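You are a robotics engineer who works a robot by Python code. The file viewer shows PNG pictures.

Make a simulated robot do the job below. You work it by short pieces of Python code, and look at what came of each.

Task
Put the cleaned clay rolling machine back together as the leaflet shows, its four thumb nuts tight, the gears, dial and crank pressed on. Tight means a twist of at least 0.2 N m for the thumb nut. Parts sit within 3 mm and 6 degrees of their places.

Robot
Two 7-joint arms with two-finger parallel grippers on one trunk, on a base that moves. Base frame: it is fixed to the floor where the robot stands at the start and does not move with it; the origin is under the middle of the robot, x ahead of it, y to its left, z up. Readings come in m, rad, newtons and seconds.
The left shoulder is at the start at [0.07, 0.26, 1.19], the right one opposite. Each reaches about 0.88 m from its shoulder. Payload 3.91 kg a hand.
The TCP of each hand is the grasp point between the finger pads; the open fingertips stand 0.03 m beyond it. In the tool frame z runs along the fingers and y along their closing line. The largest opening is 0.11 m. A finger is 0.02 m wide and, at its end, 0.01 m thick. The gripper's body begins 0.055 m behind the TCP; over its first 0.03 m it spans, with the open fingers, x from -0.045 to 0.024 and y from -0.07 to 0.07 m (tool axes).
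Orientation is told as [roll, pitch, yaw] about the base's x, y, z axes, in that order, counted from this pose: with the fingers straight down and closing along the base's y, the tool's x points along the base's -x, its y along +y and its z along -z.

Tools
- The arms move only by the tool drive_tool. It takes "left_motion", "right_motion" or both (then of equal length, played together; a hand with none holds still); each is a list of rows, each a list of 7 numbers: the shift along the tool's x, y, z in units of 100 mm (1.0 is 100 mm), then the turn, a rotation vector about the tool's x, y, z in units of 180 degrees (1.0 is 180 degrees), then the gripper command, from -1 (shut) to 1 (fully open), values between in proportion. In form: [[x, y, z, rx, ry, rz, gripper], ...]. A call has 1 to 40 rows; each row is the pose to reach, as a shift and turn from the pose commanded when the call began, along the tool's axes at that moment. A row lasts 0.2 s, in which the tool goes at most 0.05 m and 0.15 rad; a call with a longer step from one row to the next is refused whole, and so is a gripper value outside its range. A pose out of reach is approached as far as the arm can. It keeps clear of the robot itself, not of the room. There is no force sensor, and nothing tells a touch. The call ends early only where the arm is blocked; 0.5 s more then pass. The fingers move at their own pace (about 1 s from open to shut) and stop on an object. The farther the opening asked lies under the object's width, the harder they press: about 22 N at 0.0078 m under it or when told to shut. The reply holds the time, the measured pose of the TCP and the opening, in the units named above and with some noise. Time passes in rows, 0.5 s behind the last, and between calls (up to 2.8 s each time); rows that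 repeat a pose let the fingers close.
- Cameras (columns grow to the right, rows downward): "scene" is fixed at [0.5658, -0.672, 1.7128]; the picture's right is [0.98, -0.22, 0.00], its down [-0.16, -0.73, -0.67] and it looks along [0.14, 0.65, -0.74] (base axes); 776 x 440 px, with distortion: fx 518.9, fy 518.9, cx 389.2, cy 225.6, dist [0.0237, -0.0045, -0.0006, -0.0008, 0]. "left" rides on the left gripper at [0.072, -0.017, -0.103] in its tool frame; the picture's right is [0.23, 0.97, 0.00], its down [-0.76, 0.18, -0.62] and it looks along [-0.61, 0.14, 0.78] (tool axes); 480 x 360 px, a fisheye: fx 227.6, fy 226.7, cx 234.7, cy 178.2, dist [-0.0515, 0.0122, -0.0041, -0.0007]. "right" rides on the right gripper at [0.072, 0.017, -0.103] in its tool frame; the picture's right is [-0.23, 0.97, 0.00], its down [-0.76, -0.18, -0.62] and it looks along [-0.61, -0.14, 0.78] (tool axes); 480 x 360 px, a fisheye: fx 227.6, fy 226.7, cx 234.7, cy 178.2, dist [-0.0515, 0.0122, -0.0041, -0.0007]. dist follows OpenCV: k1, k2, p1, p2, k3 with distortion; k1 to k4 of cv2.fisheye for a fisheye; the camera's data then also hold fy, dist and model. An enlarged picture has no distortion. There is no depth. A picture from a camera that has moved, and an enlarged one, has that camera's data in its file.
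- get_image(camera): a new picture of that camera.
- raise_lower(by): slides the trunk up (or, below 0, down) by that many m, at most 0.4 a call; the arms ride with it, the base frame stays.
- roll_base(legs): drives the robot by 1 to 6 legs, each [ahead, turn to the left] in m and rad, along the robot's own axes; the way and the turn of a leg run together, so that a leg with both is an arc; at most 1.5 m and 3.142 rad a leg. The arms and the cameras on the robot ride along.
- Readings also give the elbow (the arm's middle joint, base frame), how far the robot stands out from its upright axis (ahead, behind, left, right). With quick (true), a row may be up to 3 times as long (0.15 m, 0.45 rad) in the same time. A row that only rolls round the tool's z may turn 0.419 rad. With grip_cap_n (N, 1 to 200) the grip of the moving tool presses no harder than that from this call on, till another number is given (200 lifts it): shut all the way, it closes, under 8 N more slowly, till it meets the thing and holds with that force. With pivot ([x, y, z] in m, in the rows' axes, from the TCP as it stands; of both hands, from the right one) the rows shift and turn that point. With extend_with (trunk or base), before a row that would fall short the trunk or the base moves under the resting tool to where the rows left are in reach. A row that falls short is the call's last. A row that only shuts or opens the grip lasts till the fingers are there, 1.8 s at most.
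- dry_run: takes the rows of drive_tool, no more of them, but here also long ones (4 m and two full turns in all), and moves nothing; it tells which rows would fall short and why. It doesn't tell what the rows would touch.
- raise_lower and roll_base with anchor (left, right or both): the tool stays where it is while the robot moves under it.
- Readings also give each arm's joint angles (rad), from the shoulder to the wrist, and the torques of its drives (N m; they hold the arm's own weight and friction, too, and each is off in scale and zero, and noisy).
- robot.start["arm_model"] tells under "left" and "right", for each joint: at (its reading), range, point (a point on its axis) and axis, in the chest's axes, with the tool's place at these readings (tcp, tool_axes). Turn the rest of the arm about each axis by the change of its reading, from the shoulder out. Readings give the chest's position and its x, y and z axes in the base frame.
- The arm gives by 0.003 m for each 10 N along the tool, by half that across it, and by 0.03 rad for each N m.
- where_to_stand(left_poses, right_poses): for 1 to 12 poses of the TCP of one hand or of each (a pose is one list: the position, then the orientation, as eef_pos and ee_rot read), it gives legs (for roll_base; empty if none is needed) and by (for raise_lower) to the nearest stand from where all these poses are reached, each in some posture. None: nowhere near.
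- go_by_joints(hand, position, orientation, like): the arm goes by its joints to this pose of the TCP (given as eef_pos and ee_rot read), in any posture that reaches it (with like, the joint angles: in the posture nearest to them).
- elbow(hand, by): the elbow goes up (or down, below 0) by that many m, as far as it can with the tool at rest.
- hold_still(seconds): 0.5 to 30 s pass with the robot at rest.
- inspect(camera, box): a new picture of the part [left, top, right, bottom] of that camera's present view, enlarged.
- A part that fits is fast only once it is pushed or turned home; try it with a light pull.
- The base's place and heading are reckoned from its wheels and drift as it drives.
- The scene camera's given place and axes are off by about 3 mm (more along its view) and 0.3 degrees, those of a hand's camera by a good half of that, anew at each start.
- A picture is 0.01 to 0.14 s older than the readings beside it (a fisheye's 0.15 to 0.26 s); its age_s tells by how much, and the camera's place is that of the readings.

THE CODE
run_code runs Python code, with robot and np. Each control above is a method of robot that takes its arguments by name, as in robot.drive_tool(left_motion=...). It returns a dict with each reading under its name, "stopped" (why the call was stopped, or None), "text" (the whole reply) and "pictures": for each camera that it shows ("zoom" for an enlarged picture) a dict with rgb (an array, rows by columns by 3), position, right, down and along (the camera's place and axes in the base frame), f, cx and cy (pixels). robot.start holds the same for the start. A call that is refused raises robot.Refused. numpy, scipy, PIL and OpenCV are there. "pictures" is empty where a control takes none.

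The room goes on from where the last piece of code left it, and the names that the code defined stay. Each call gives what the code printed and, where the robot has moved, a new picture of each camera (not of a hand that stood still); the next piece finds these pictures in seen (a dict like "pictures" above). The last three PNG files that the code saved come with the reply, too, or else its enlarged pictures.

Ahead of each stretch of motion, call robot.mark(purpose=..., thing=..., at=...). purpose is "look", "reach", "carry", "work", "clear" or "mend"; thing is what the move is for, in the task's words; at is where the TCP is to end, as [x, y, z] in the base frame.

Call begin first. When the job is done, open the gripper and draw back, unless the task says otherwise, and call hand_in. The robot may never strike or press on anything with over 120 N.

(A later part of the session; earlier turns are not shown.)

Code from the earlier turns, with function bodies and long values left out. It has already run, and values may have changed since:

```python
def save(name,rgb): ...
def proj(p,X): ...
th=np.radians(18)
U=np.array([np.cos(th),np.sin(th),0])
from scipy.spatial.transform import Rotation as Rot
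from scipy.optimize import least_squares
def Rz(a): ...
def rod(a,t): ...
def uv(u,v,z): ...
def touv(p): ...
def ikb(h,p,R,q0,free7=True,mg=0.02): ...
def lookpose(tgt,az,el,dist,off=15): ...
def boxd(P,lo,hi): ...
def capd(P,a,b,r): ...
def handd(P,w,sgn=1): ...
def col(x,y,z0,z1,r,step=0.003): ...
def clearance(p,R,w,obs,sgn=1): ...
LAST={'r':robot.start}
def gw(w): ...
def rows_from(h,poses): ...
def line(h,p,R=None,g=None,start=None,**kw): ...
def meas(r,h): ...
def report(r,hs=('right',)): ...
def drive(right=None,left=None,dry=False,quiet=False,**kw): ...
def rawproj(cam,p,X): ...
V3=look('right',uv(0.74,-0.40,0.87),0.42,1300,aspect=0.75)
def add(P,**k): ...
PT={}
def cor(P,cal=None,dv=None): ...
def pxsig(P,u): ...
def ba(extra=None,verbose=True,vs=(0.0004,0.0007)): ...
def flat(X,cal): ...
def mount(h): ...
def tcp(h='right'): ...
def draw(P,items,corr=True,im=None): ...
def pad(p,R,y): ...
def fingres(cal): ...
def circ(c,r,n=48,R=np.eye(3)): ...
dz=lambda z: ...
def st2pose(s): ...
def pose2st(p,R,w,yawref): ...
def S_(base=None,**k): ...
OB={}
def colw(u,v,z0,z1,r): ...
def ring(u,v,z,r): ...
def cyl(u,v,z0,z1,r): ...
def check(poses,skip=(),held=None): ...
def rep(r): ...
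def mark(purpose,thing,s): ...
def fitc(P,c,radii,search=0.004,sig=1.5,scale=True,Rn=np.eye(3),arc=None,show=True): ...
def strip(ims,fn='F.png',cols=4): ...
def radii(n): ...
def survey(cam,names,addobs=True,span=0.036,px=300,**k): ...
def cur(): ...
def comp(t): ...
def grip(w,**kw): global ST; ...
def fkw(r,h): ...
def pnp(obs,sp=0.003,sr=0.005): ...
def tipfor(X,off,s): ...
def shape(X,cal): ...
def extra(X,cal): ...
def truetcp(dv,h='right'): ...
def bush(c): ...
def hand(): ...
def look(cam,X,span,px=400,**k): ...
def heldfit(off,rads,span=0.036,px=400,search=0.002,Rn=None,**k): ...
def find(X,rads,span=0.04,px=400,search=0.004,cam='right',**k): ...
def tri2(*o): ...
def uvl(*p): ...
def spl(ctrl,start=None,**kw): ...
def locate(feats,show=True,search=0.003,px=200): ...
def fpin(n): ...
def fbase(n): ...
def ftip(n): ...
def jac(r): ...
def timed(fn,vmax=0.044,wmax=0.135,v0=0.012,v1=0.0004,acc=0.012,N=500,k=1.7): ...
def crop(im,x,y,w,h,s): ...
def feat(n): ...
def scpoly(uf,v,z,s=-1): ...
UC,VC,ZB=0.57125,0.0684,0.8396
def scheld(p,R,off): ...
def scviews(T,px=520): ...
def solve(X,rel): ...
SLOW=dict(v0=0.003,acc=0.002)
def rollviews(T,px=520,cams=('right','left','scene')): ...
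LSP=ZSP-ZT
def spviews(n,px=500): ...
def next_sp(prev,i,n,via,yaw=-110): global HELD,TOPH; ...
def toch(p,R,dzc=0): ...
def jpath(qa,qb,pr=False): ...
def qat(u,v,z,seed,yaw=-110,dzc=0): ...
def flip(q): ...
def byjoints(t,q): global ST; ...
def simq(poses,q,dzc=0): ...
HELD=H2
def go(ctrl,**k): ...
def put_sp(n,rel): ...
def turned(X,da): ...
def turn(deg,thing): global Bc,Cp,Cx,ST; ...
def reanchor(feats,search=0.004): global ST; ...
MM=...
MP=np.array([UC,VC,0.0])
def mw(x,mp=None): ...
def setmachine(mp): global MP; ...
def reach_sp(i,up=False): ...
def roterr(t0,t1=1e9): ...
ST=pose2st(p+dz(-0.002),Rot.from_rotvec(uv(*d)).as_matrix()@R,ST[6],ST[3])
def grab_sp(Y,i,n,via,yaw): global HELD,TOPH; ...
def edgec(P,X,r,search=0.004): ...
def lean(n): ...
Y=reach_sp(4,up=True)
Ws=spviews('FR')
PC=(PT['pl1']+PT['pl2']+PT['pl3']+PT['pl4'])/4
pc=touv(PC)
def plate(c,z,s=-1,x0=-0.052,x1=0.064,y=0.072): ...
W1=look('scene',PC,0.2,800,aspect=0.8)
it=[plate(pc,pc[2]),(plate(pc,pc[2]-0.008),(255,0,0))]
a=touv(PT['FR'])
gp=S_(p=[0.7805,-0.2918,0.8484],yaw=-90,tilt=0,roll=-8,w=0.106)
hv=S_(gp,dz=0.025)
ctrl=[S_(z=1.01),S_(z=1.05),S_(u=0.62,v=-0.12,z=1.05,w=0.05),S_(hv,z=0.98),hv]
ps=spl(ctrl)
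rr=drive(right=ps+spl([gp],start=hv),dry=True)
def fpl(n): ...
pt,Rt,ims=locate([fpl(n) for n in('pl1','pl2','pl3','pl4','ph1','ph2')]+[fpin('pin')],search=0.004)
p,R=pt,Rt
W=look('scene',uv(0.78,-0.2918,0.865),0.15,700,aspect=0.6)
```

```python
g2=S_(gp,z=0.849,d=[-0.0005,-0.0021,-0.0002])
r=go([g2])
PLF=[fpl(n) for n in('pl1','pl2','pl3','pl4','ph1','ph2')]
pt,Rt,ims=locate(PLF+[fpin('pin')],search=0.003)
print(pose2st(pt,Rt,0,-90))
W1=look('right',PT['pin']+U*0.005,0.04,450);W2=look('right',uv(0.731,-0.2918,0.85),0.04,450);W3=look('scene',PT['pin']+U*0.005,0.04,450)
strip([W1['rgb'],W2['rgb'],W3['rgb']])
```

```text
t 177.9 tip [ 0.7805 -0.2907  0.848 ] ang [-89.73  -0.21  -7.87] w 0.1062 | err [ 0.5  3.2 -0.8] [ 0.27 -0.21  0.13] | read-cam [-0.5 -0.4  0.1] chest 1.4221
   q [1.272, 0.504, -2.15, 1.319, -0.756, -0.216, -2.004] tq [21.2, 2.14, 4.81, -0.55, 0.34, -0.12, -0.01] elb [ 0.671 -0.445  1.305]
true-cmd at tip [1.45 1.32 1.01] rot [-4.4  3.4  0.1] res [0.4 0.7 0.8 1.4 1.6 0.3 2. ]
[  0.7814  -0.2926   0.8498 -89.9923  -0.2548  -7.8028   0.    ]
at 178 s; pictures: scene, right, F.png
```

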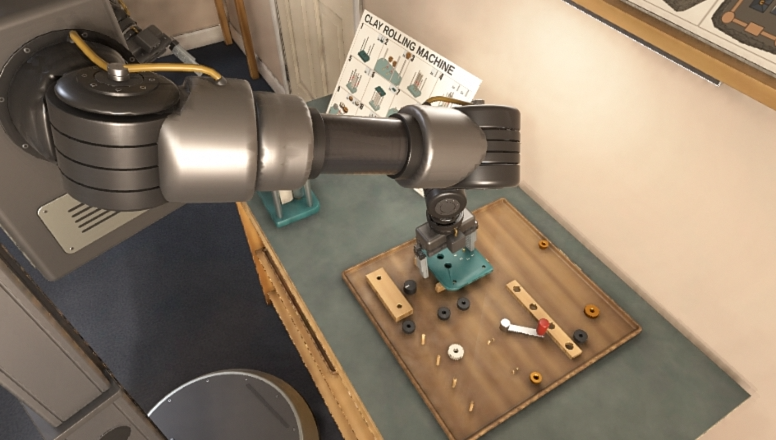

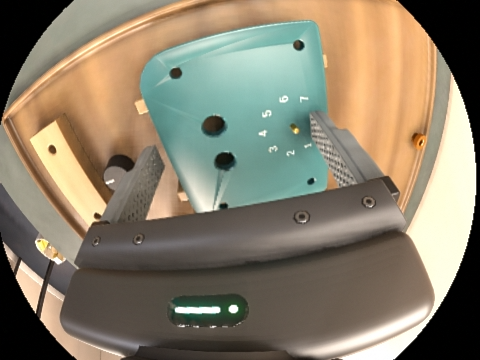

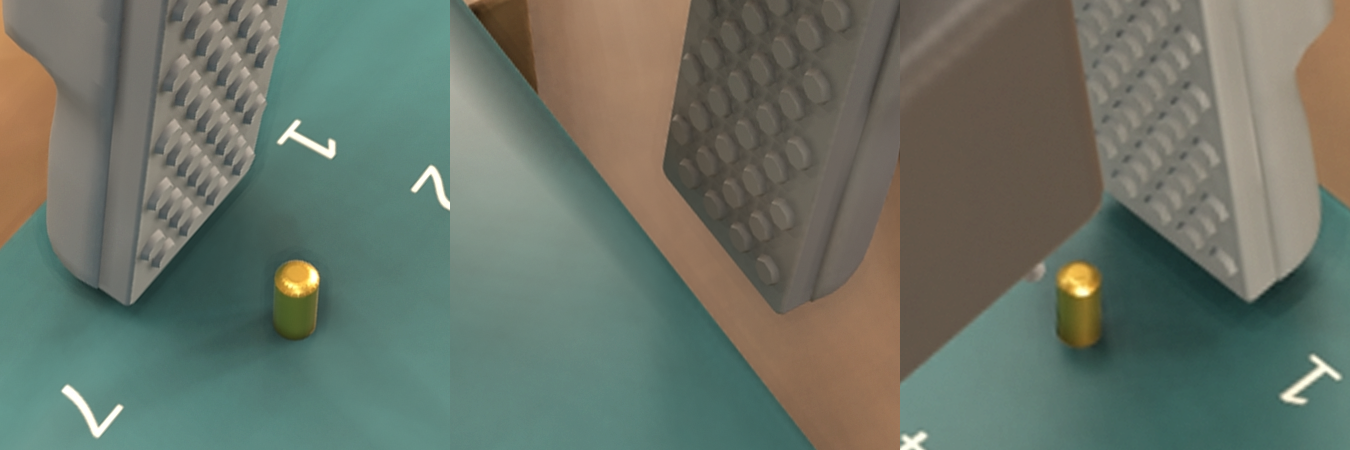

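```python
r=grip(0.080)
pt,Rt,ims=locate(PLF+[fpin('pin')],search=0.003)
print(pose2st(pt,Rt,0,-90))
W1=look('right',PT['pin']+U*0.005,0.04,450);W2=look('right',uv(0.731,-0.2918,0.85),0.04,450);W3=look('scene',PT['pin']+U*0.005,0.04,450)
strip([W1['rgb'],W2['rgb'],W3['rgb']])
```

```text
t 178.6 tip [ 0.7814 -0.2914  0.8481] ang [-89.69  -0.28  -8.06] w 0.0888 | err [ 1.4  2.5 -0.7] [ 0.31 -0.28 -0.06] | read-cam [-1.3  0.2 -0.2] chest 1.422
   q [1.272, 0.504, -2.152, 1.319, -0.756, -0.216, -2.005] tq [21.19, 1.64, 4.94, -1.16, 0.26, 0.12, -0.07] elb [ 0.671 -0.445  1.305]
true-cmd at tip [1.38 1.92 0.27] rot [-4.3  2.8  7.2] res [0.2 0.5 0.9 1.  1.5 0.1 1.8]
[  0.7814  -0.292    0.8491 -89.587   -0.2456  -7.8384   0.    ]
at 179 s; pictures: scene, right, F.png
```

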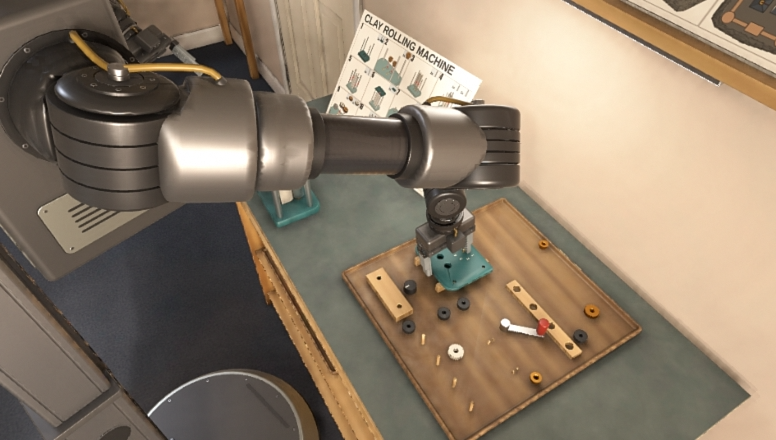

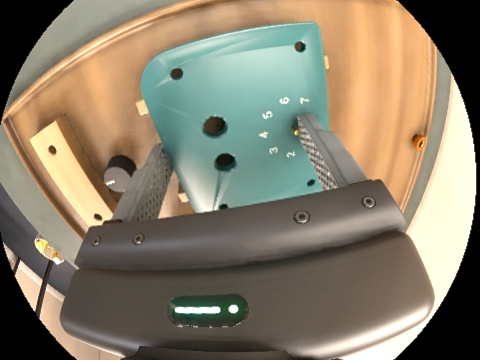

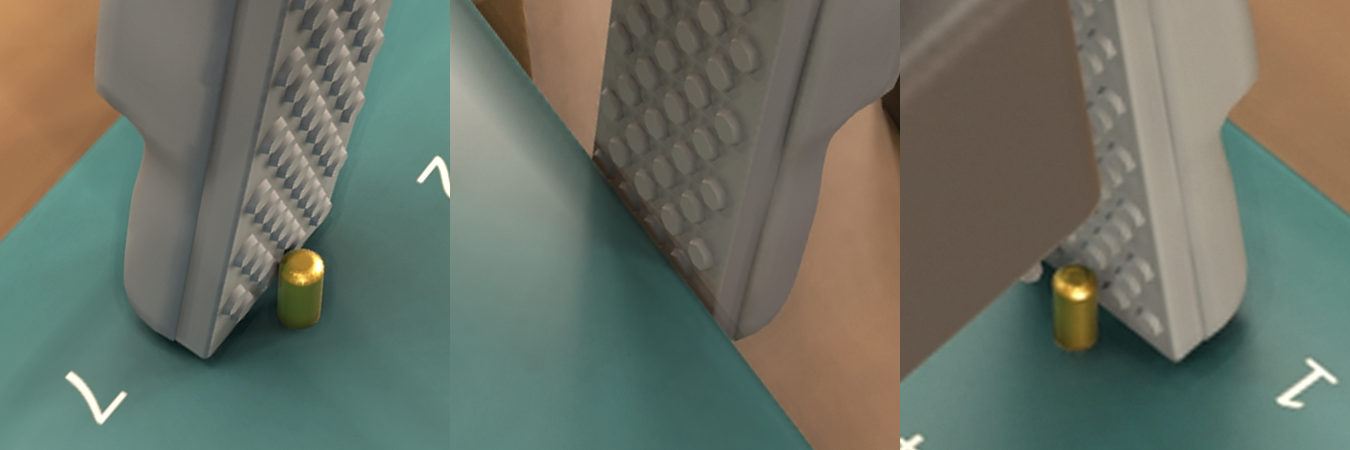

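```python
PM={'pl1':(.037,-.054,0),'pl2':(-.037,-.054,0),'pl3':(-.037,.054,0),'pl4':(.037,.054,0),'ph1':(.025,-.014,0),'ph2':(.025,.014,0),'pin':(-.025,0,0.0076)}
Rp0=Rz(th+np.pi);print([np.round(touv(PC+Rp0@PM[n]-PT[n])*1000,1) for n in PM])
HP=(Rt.T@(PC-pt),Rt.T@Rp0)
def platefit(cams=('right',),pose=None,names=None,search=0.002,px=200,prior=(0.003,0.02)):
    p,R=hand();c,Rp=pose or (p+R@HP[0],R@HP[1]);obs=[];ims=[]
    for cam in cams:
        for n in (names or {}).get(cam,PM):
            X=c+Rp@PM[n];_,rads,arc,span=fpl(n) if n!='pin' else fpin(n)
            if n[:2]=='pl': rads=[0.0039,(0.0033,-0.0006)]
            P=look(cam,X,span,px);u,k,ov=fitc(P,X,rads,search=search,scale=False,sig=1.2,Rn=Rp);obs.append((P,np.array(PM[n]),u));ims.append(ov)
    def f(x):
        Rr=Rot.from_rotvec(x[3:]).as_matrix()@Rp
        return np.r_[np.concatenate([(proj(cor(P),c+x[:3]+Rr@m)-u)/pxsig(P,u) for P,m,u in obs]),x[:3]/prior[0],x[3:]/prior[1]]
    s=least_squares(f,np.zeros(6),x_scale=.001,loss='soft_l1',f_scale=2);c2=c+s.x[:3];R2=Rot.from_rotvec(s.x[3:]).as_matrix()@Rp
    e=Rot.from_matrix(Rz(-th)@R2).as_euler('ZYX',degrees=True)
    print(cams,'plate at',touv(c2),'shift',np.round(touv(s.x[:3])*1000,2),'yaw,pitch,roll',np.round(e,2),'res',np.round(np.hypot(s.fun[:-6:2],s.fun[1:-6:2]),1))
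    return c2,R2,ims
mark('carry','top plate',S_(p=[0.588,0.069,0.97]))
r=go([S_(dz=0.011)],v0=0.002,acc=0.002)
c,Rp,ims=platefit();strip(ims,cols=7)
```

```text
[array([ 0.1,  0.1, -0. ]), array([0.1, 0. , 0. ]), array([-0.1, -0.1, -0. ]), array([-0.1, -0. ,  0. ]), array([-0.1,  0.1, -0.1]), array([-0.1, -0.2, -0.1]), array([-0.1, -0.1,  0.1])]
t 179.7 tip [ 0.7815 -0.2926  0.8588] ang [-89.67  -0.25  -7.91] w 0.0888 | err [ 1.5  1.3 -1. ] [ 0.33 -0.25  0.09] | read-cam [ 0.2 -1.1 -0.7] chest 1.4221
   q [1.295, 0.518, -2.145, 1.353, -0.775, -0.22, -1.993] tq [22.49, 1.79, 5.73, -1.1, 0.28, -0.11, -0.08] elb [ 0.674 -0.453  1.311]
('right',) plate at [ 0.7965 -0.2942  0.8648] shift [ 0.24 -0.26 -0.59] yaw,pitch,roll [179.65   0.25  -0.26] res [1.2 1.6 1.2 0.3 0.4 0.1 2.7]
at 180 s; pictures: scene, right, F.png
```

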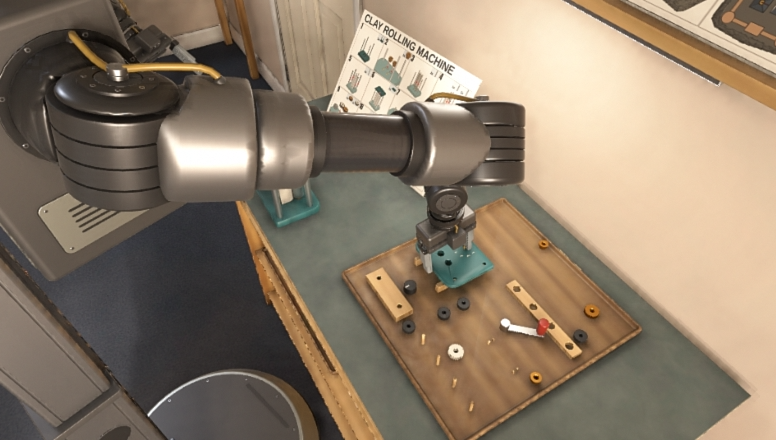

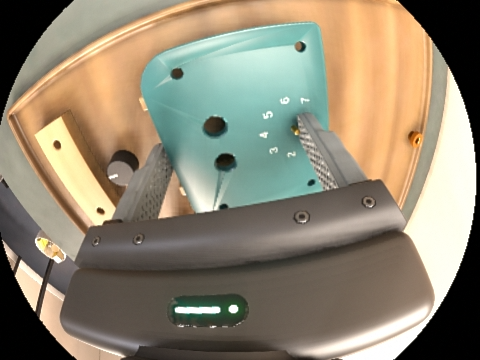

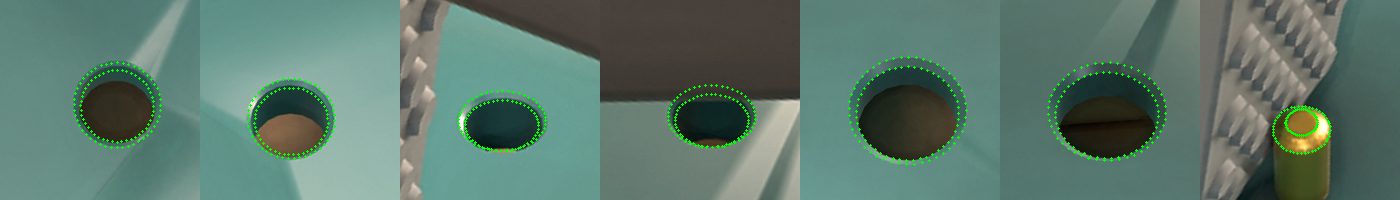

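```python
p,R=hand();HP=(R.T@(c-p),R.T@Rp)
def handfor(c,Rp,yawref):
    R=Rp@HP[1].T;return pose2st(c-R@HP[0],R,ST[6],yawref)
hv=handfor(mw((0,0,1.022-ZB)),Rz(th+MP[2]),-270);print(hv)
OB.pop('plate',None)
ctrl=[S_(z=0.95,dyaw=-10),S_(u=0.72,v=-0.2,z=1.045,yaw=-170),S_(hv,u=0.63,v=-0.03,z=1.05,dyaw=20),S_(hv,z=1.045),hv]
ps=spl(ctrl,v0=0.006,acc=0.007,vmax=0.04,wmax=0.125);check(ps)
dm={}
for p_,R_,g_ in ps:
    for n,o in OB.items():
        d_=(boxd((o[:,:3]-(p_+R_@HP[0]))@(R_@HP[1]),[-.052,-.07,-.012],[.075,.07,0])-o[:,3]).min();dm[n]=min(dm.get(n,1),d_)
print({n:round(float(v)*1000) for n,v in dm.items() if v<0.06})
Q=simq(ps,np.array(r['right_joint angles']));print(np.round(Q[-1],2))
drive(right=ps+spl([S_(hv,dz=-0.049)],start=hv),dry=True)
```

```text
[   0.5865    0.0687    1.017  -271.238    -0.2621   -7.7449    0.08  ]
clear {'rR': (29.6, 'tip')}
{'FL': 19, 'FR': 19, 'BL': 19, 'BR': 19, 'nut3': 25, 'scR': 44, 'scL': 44, 'rL': 22, 'rR': 6, 'sBL': 44, 'sFL': 44, 'sBR': 44, 'sFR': 44}
[ 1.38 -0.25 -1.7   1.1  -1.4   0.01  1.67  0.  ]
dry 37 every row is in reach
at 180 s; pictures: scene
```

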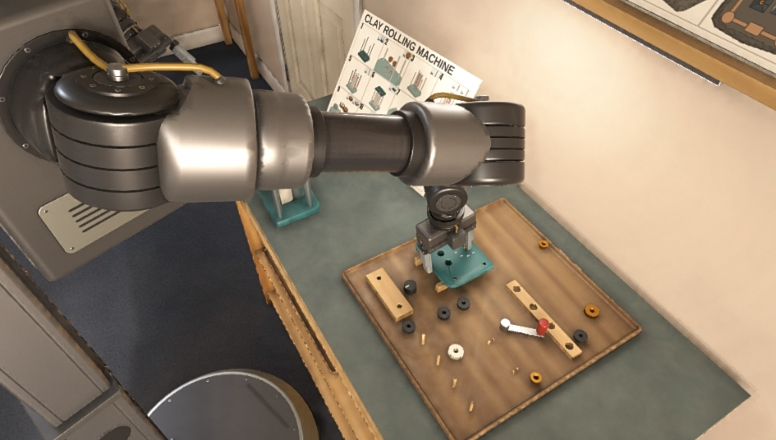

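```python
mark('carry','top plate',S_(hv,dz=-0.048));r=go(ctrl,poses=ps)
c,Rp,ims=platefit()
p,R=hand();HP=(R.T@(c-p),R.T@Rp)
def plviews(px=520):
    it=[circ(c+Rp@PM[n],0.004 if n[1]=='l' else 0.008,R=Rp) for n in PM if n!='pin']+[(PT[n],(255,0,0)) for n in('FL','FR','BL','BR')]
    Ws=[look(cam,mw((0,0,0.15)),0.18,px,aspect=0.8) for cam in('left','scene')]
    strip([draw(W,it) for W in Ws]);return Ws
Ws=plviews(800)
```

```text
t 186.3 tip [0.5847 0.0696 1.0151] ang [-270.58   -0.13   -7.8 ] w 0.0888 | err [-1.8  0.9 -1.9] [ 0.65  0.13 -0.06] | read-cam [ 1.   0.4 -0.5] chest 1.4239
   q [1.485, -0.276, -1.913, 1.164, -1.215, 0.182, 1.765] tq [22.35, -0.56, 7.01, -1.05, 0.27, 0.3, -0.08] elb [ 0.617 -0.155  1.381]
('right',) plate at [0.57   0.0694 1.0219] shift [ 0.04  0.04 -0.07] yaw,pitch,roll [-1.4   0.13 -0.2 ] res [1.6 1.7 0.6 0.6 1.5 0.6 2.1]
at 186 s; pictures: scene, right, F.png
```

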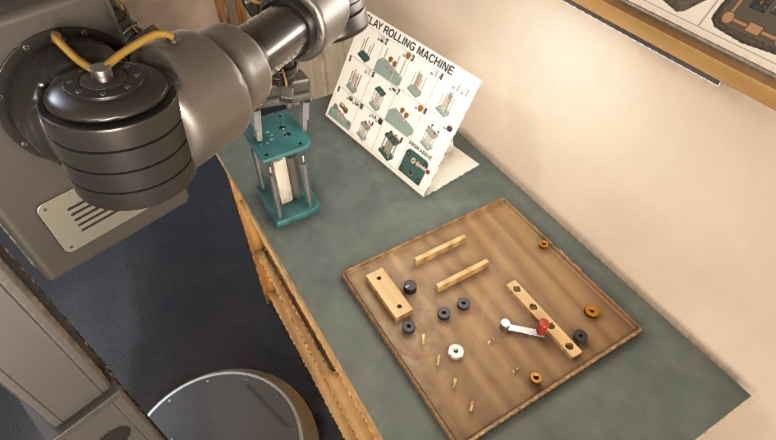

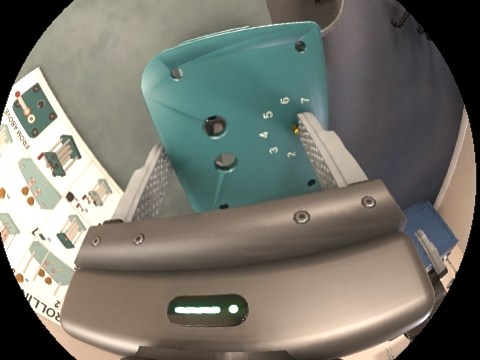

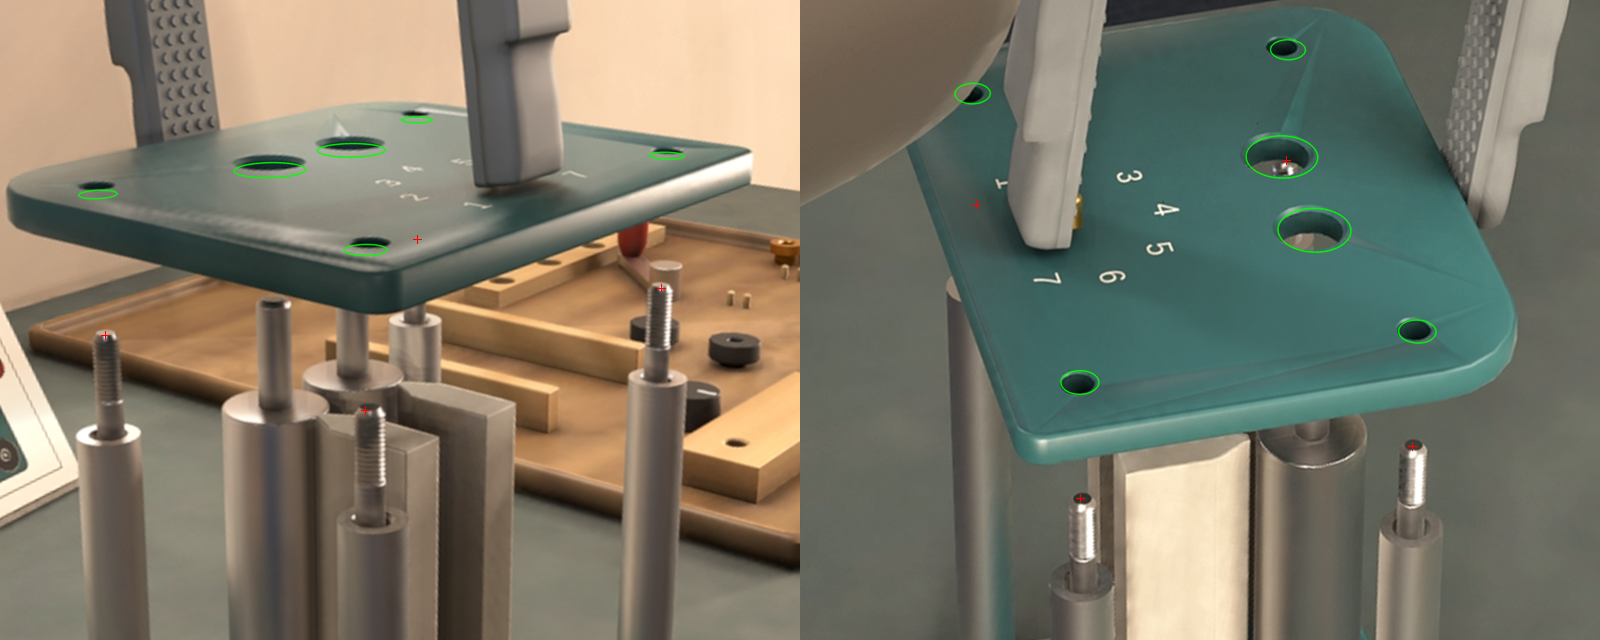

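```python
def jointfit(pn,mn,search=0.003):
    obs=[];ims=[]
    for cam in pn:
        for n in pn[cam]:
            X=c+Rp@PM[n];rads=[0.0039,(0.0033,-0.0006)] if n[1]=='l' else [0.008,(0.0071,-0.001)]
            P=look(cam,X,0.018 if n[1]=='l' else 0.028,200);u,k,ov=fitc(P,X,rads,search=search,scale=False,sig=1.2,Rn=Rp);obs.append((P,'p',np.array(PM[n]),u));ims.append(ov)
    for cam in mn:
        for n in mn[cam]:
            P=look(cam,PT[n],0.014,200);u,k,ov=fitc(P,PT[n],ftip(n)[1],search=search,scale=False,sig=1.2);obs.append((P,'m',np.array(MM[n]),u));ims.append(ov)
    def f(x):
        Rr=Rot.from_rotvec(x[3:6]).as_matrix()@Rp;o=[]
        for P,k,m,u in obs:
            X=c+x[:3]+Rr@m if k=='p' else mw(m,MP+x[6:9])
            dv={'left':x[9:15],'right':x[15:21],'scene':None}[P['cam']]
            o.append((proj(cor(P,dv=dv),X)-u)/pxsig(P,u))
        return np.r_[np.concatenate(o),x/np.r_[[.003]*3,[.01]*3,.003,.003,.02,[.001]*3,[.002]*3,[.003]*3,[.005]*3]]
    s=least_squares(f,np.zeros(21),x_scale=.001,loss='soft_l1',f_scale=2);x=s.x
    c2=c+x[:3];R2=Rot.from_rotvec(x[3:6]).as_matrix()@Rp;mp=MP+x[6:9]
    print('res',np.round(np.hypot(s.fun[:-21:2],s.fun[1:-21:2]),1));print('machine',mp[:2],np.degrees(mp[2]))
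    print('plate',touv(c2),Rot.from_matrix(Rz(-th)@R2).as_euler('ZYX',degrees=True))
    for a,b in(('pl1','BR'),('pl2','FR'),('pl3','FL'),('pl4','BL')): print(b,np.round(touv(c2+R2@PM[a]-mw(MM[b],mp))*1000,2))
    strip(ims,cols=8);return c2,R2,mp
c2,R2,mp=jointfit({'left':['pl1','pl2','pl3','pl4','ph1','ph2'],'scene':['pl1','pl2','pl4','ph1','ph2']},{'left':['FL','FR','BL'],'scene':['FR','BR']})
```

```text
res [1.2 0.4 0.3 0.6 0.5 0.4 0.8 0.7 0.1 0.4 0.3 0.3 1.5 0.5 1.2 0.8]
machine [0.5693 0.069 ] -0.7669903992949583
plate [0.5689 0.0692 1.0228] [-0.9169 -0.1696 -0.0239]
BR [-0.49  0.12 32.68]
FR [-0.48  0.31 32.46]
FL [-0.2   0.31 32.42]
BL [-0.2   0.12 32.64]
at 186 s; pictures: F.png
```

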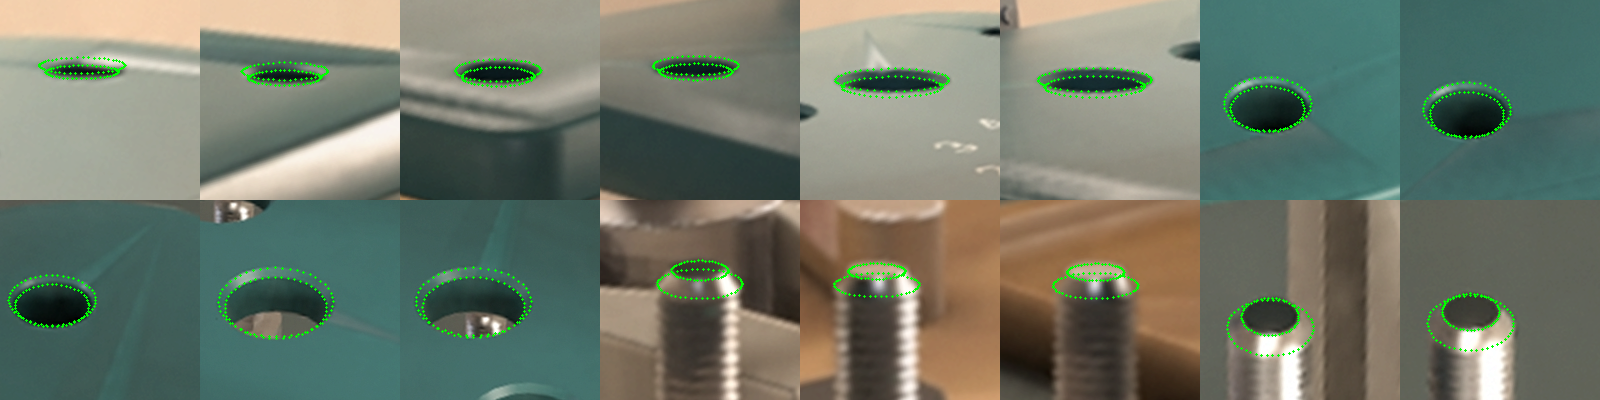

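```python
setmachine(mp)
r=go([S_(d=[0.0003,-0.0002,-0.0225],dyaw=0.15)],**SLOW)
p,R=hand();c=p+R@HP[0];Rp=R@HP[1]
Ws=[look('right',c+Rp@PM[n]-dz(0.004),0.02,330,up=-R[:,0]) for n in('pl1','pl2','ph1','ph2')]
it=[]
for n,m in(('pl1','BR'),('pl2','FR')):
    X=c+Rp@PM[n];it+=[circ(X,.0039),circ(X-dz(.008),.0033),(circ(X-dz(0.01),.002),(255,0,0))]
strip([draw(W,it) for W in Ws])
```

```text
machine [0.5693 0.069 ] -0.7669903992949583
t 187.7 tip [0.5854 0.0691 0.9938] ang [-270.59   -0.22   -7.86] w 0.0888 | err [-1.4  0.6 -0.7] [ 0.5   0.04 -0.11] | read-cam [ 0.2 -1.5 -1.6] chest 1.4239
   q [1.443, -0.284, -1.943, 1.121, -1.19, 0.166, 1.735] tq [21.79, -2.07, 6.29, -1.55, 0.29, 0.41, -0.08] elb [ 0.613 -0.153  1.366]
at 188 s; pictures: scene, right, F.png
```

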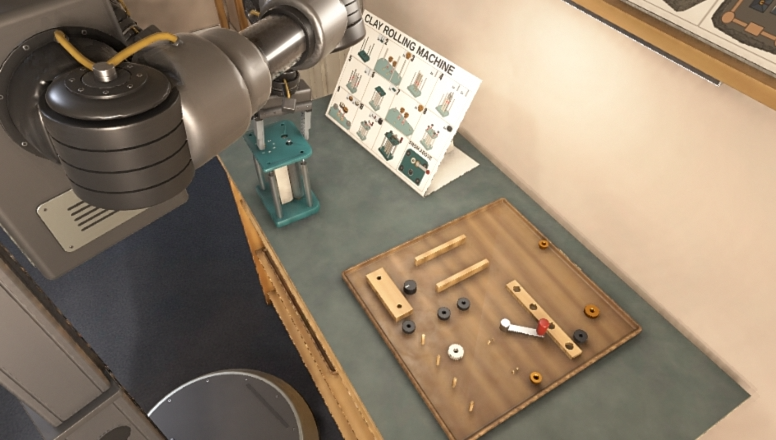

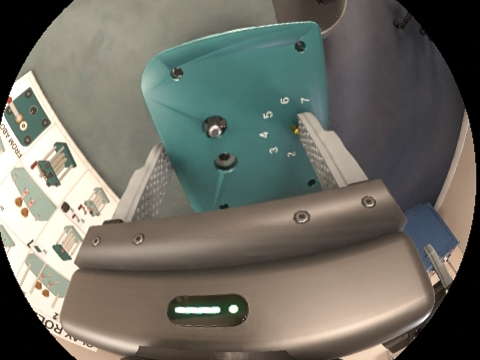

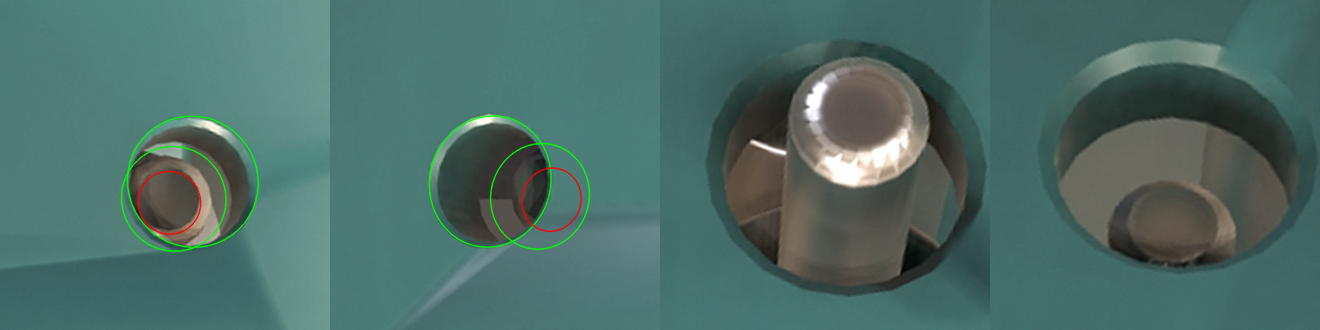

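```python
r=go([S_(dz=-0.0262)],v0=0.002,acc=0.0012,vmax=0.006)
c,Rp,ims=platefit(names={'right':['pl1','pl2','ph1','ph2','pin']})
Ws=plviews(800)
```

```text
t 189.5 tip [0.5857 0.0705 0.9702] ang [-270.65   -0.04   -7.82] w 0.0888 | err [-1.1  2.   1.8] [ 0.44  0.22 -0.08] | read-cam [-0.3 -1.1 -0.5] chest 1.421
   q [1.417, -0.309, -2.005, 1.068, -1.138, 0.188, 1.723] tq [19.43, -3.14, 5.62, -1.33, 0.79, 0.32, -0.1] elb [ 0.606 -0.149  1.354]
('right',) plate at [0.5703 0.0688 0.9739] shift [-0.   -0.32  0.63] yaw,pitch,roll [-1.56  0.15 -0.78] res [1.4 0.8 0.8 1.2 0.7]
at 190 s; pictures: scene, right, F.png
```

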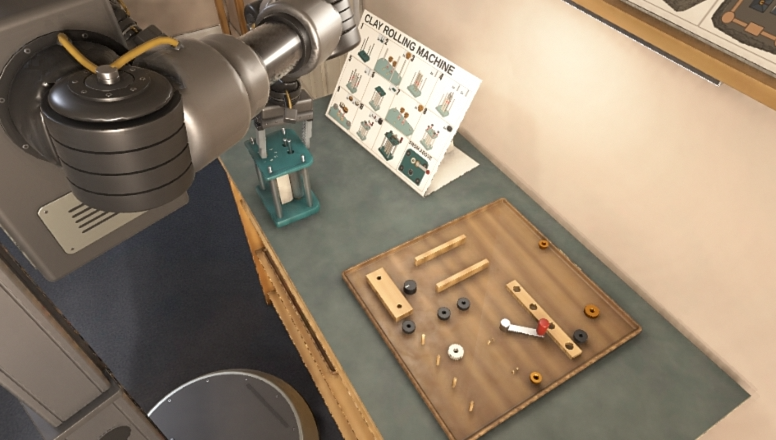

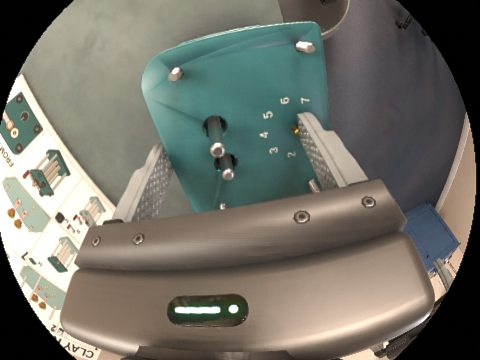

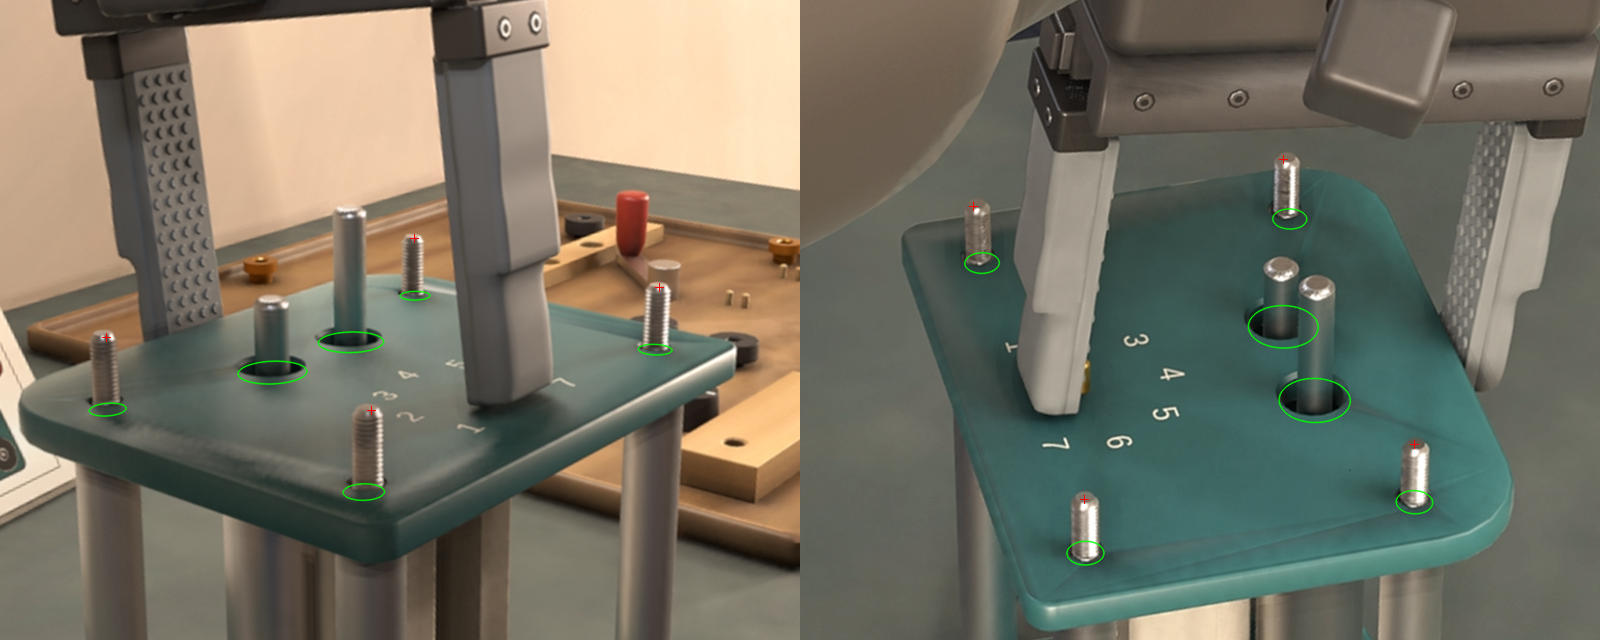

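```python
ZP=0.9748
def topobs():
    OB['top']=np.array([list(mw((x,y,ZP-ZB-0.003)))+[0.003] for x in np.arange(-0.049,0.062,0.005) for y in np.arange(-0.067,0.068,0.005)])
    OB['dpin']=np.array([list(mw((-0.025,0,ZP-ZB+z)))+[0.002] for z in(0.002,0.006)])
mark('clear','top plate',S_(z=1.03));grip(0.102)
b=touv(PT['b3']);b[2]=PT['b1'][2];PT['b3']=uv(*b)
gb=S_(p=[b[0],b[1],b[2]-0.005],yaw=-270,tilt=0,roll=0,w=0.034);hv=S_(gb,dz=0.016)
ctrl=[S_(z=1.01),S_(z=1.05),S_(u=0.68,v=-0.15,z=1.04,roll=0,w=0.06),S_(hv,dv=0.03,z=0.96),hv]
ps=spl(ctrl);check(ps);Q=simq(ps,np.array(LAST['r']['right_joint angles']));print(Q[:,1].max())
rr=drive(right=ps+spl([gb],start=hv),dry=True);assert 'every row' in rr['text'] and Q[:,1].max()<1.42
mark('reach','first upper bush',gb);r=go(ctrl,poses=ps);topobs()
Y,ov=find(PT['b3'],radii('b1'),search=0.005)
W=look('left',mw((0,0,0.135)),0.18,900,aspect=0.5)
it=[circ(mw(np.array(PM[n])+[0,0,ZP-ZB]),0.004 if n[1]=='l' else 0.008) for n in PM if n!='pin']+[(PT[n],(255,0,0)) for n in('FL','FR','BL','BR')]
save('F.png',np.hstack([np.pad(ov,((0,50),(0,0),(0,0))),draw(W,it)]))
```

```text
t 190.5 tip [0.5847 0.0704 0.9677] ang [-270.56   -0.08   -8.02] w 0.102 | err [-2.   1.9 -0.7] [ 0.52  0.18 -0.28] | read-cam [-0.9  0.1 -1.8] chest 1.4209
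   q [1.414, -0.312, -2.007, 1.061, -1.136, 0.188, 1.721] tq [20.41, -1.28, 5.3, -1.42, 0.12, 0.02, -0.03] elb [ 0.605 -0.146  1.352]
clear {'scR': (23.5, 'tip'), 'scL': (23.5, 'tip')}
1.024644512977814
dry 26 every row is in reach
t 195.4 tip [ 0.7706 -0.5816  0.8503] ang [-269.82    0.01    0.1 ] w 0.0336 | err [ 0.8  1.7 -1.3] [0.18 0.01 0.1 ] | read-cam [0.9 0.4 0.3] chest 1.4199
   q [1.213, 0.949, -2.162, 1.1, -0.677, 0.164, 0.583] tq [16.63, 6.32, 3.75, -2.49, 0.22, -0.03, -0.04] elb [ 0.614 -0.603  1.321]
found [ 0.7686 -0.5858  0.8407] shift [-1.2 -2.5  0. ] scale 0.998
at 195 s; pictures: scene, right, F.png
```

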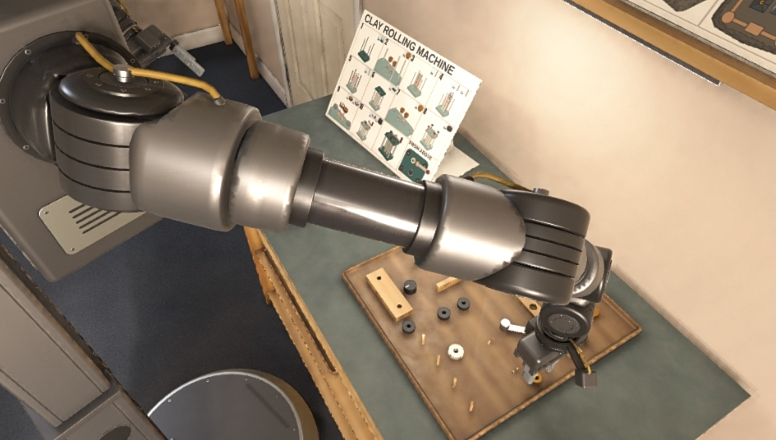

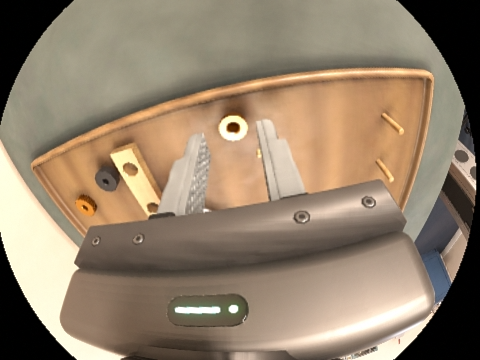

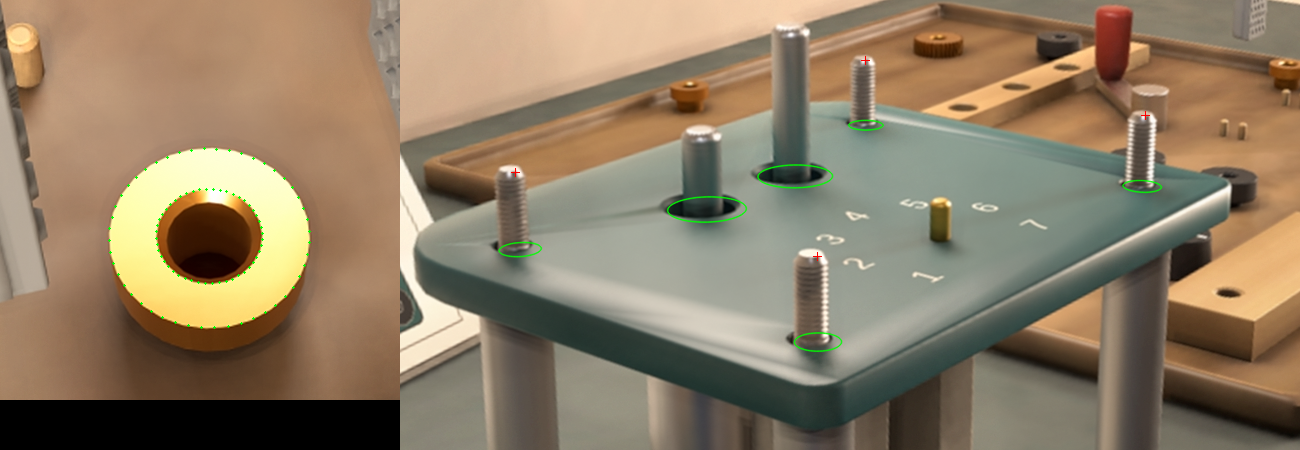

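```python
y=touv(Y);go([S_(gb,u=y[0],v=y[1],z=y[2]-0.0037)]);r=grip(0);assert 0.017<r['right_gripper_width']<0.021
p,R=hand();HELD,ov=heldfit(R.T@(Y+dz(0.0008)-p),radii('b1'),search=0.003)
MM['sR']=(.025,-.014,0.0056+0.1604);MM['sL']=(.025,.014,0.0056+0.1447);setmachine(MP)
hv=tipfor(PT['sR']+dz(0.0132+0.006),HELD,S_(yaw=-270))
ctrl=[S_(z=0.93),S_(u=0.70,v=-0.3,z=1.03),S_(hv,u=0.61,v=-0.02,z=1.06),S_(hv,dz=0.02),hv]
ps=spl(ctrl);check(ps,held=(HELD,HELD+[0,0,0.004],0.01,0.02));rr=drive(right=ps+spl([S_(hv,dz=-0.045)],start=hv),dry=True);assert 'every row' in rr['text']
mark('carry','first upper bush',S_(hv,dz=-0.044));r=go(ctrl,poses=ps)
def bushviews(n,px=500):
    p,R=hand();X=p+R@HELD;T=PT[n];H_=T.copy();H_[2]=ZP
    it=[circ(X,.01),circ(X-dz(.0056),.01),circ(X-dz(.0132),.0058),(circ(T,.0023),(255,0,0)),(circ(T-dz(.0017),.004),(255,0,0)),(circ(H_,.008),(255,0,0))]
    Ws=[look(c_,T*0.6+H_*0.4+dz(0.008),0.065,px) for c_ in('right','left','scene')]
    strip([draw(W,it) for W in Ws]);return Ws
Ws=bushviews('sR')
```

```text
t 196.4 tip [ 0.771  -0.5833  0.8363] ang [-269.78    0.09    0.12] w 0.0336 | err [ 2.5  2.5 -0.6] [0.22 0.09 0.12] | read-cam [ 0.4 -0.2 -0.6] chest 1.4199
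   q [1.171, 0.925, -2.157, 1.044, -0.648, 0.183, 0.576] tq [15.94, 6.32, 3.44, -3.18, 0.19, 0.08, -0.05] elb [ 0.61  -0.595  1.307]
t 197.2 tip [ 0.77   -0.5846  0.8371] ang [-269.85    0.04    0.05] w 0.0187 | err [1.4 1.2 0.1] [0.15 0.04 0.05] | read-cam [ 1.4  0.7 -1.4] chest 1.4199
   q [1.169, 0.927, -2.157, 1.044, -0.648, 0.185, 0.576] tq [16.53, 6.93, 3.19, -2.77, 0.09, 0.04, -0.03] elb [ 0.608 -0.594  1.31 ]
held [-0.06  0.26 25.5 ] was [ 0.  -0.  25.5] scale 0.977
machine [0.5693 0.069 ] -0.7669903992949583
clear {'rR': (6.8, 'held')}
dry 26 every row is in reach
t 201.7 tip [0.5931 0.0569 1.0213] ang [-269.36    0.11    0.02] w 0.0187 | err [-1.2  2.2  1. ] [0.64 0.11 0.02] | read-cam [-0.  -0.5 -2.6] chest 1.422
   q [1.569, -0.271, -2.0, 1.337, -1.155, 0.094, 1.908] tq [20.44, -0.31, 6.07, -2.09, 0.15, 0.16, -0.1] elb [ 0.619 -0.16   1.409]
at 202 s; pictures: scene, right, F.png
```

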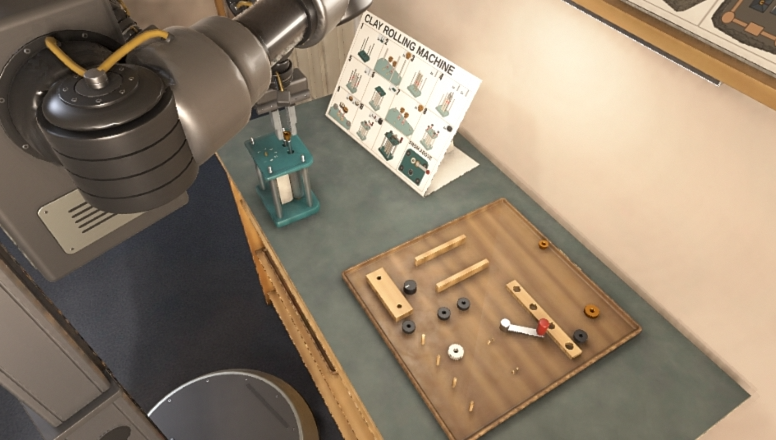

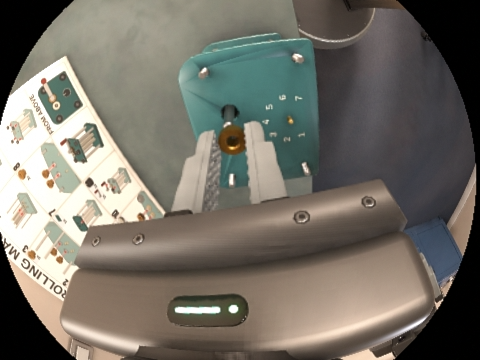

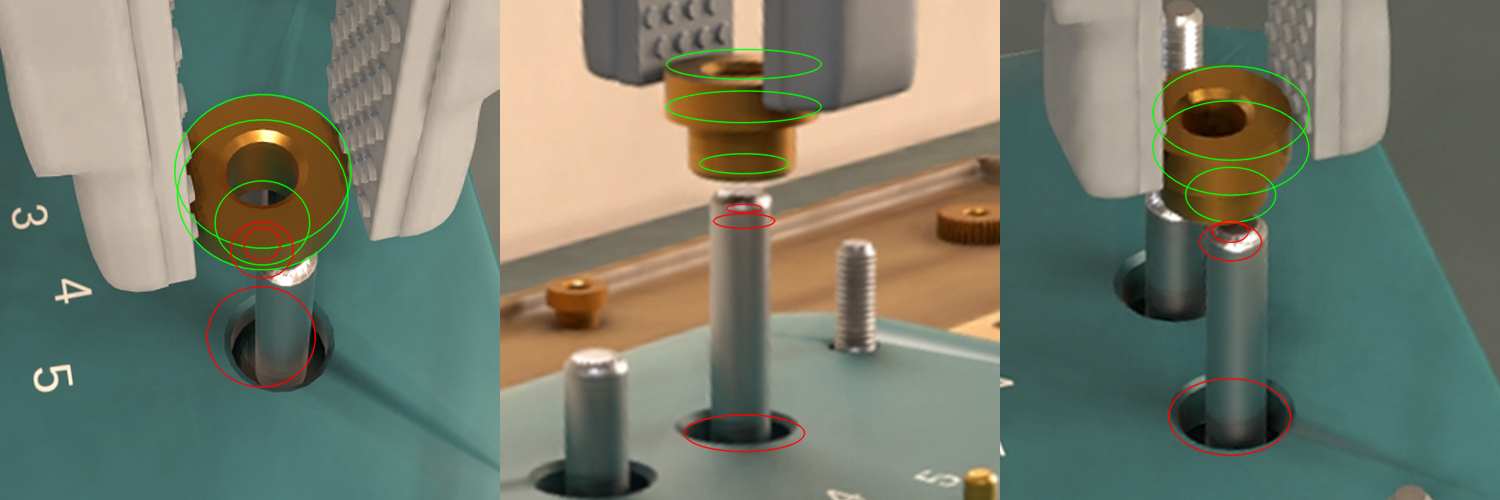

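```python
p,R=hand();X=p+R@HELD
Xt=solve(X,[(Ws[0],(-24,-9)),(Ws[1],(0,24)),(Ws[2],(-19,9))]);et=touv(Xt-PT['sR']);print('to tip',et*1000)
Xh=solve(X,[(Ws[0],(-17,-3)),(Ws[1],(3,15)),(Ws[2],(-13,7))]);eh=touv(Xh-PT['sR']);zh=Xh[2]-ZP;print('to hole',eh*1000,zh)
```

```text
d [-1.98  2.66 -2.53] res [ 0.17  0.41 -0.15  0.03 -0.25 -0.32]
to tip [-1.9786  2.6606 16.6655]
d [-1.5   1.39 -1.58] res [ 0.14  0.24 -0.1   0.   -0.19 -0.17]
to hole [-1.5048  1.3888 17.6206] 0.048420566594736036
at 202 s; pictures: none, as the robot has not moved
```

```python
def thread(et,eh,depth,gap):
    a=S_(d=[-et[0],-et[1],-0.0005]);b=S_(a,dz=-gap-0.003);c_=S_(d=[-eh[0],-eh[1],-max(depth-0.010,gap+0.005)]);d_=S_(c_,z=ST[2]-depth)
    return go([a,S_(a,dz=-0.001),b,c_,d_],v0=0.0015,acc=0.001,vmax=0.007)
r=thread(et,eh,zh-0.0056+0.0002,0.0035)
Ws=bushviews('sR')
```

```text
t 204.2 tip [0.5939 0.0534 0.9776] ang [-269.38    0.3     0.02] w 0.0187 | err [-1.9  0.2  0.3] [0.62 0.3  0.02] | read-cam [ 1.1  0.3 -1.1] chest 1.422
   q [1.482, -0.286, -2.054, 1.251, -1.112, 0.059, 1.852] tq [18.51, -1.36, 4.89, -1.78, 0.42, -0.07, -0.11] elb [ 0.615 -0.155  1.377]
at 204 s; pictures: scene, right, F.png
```

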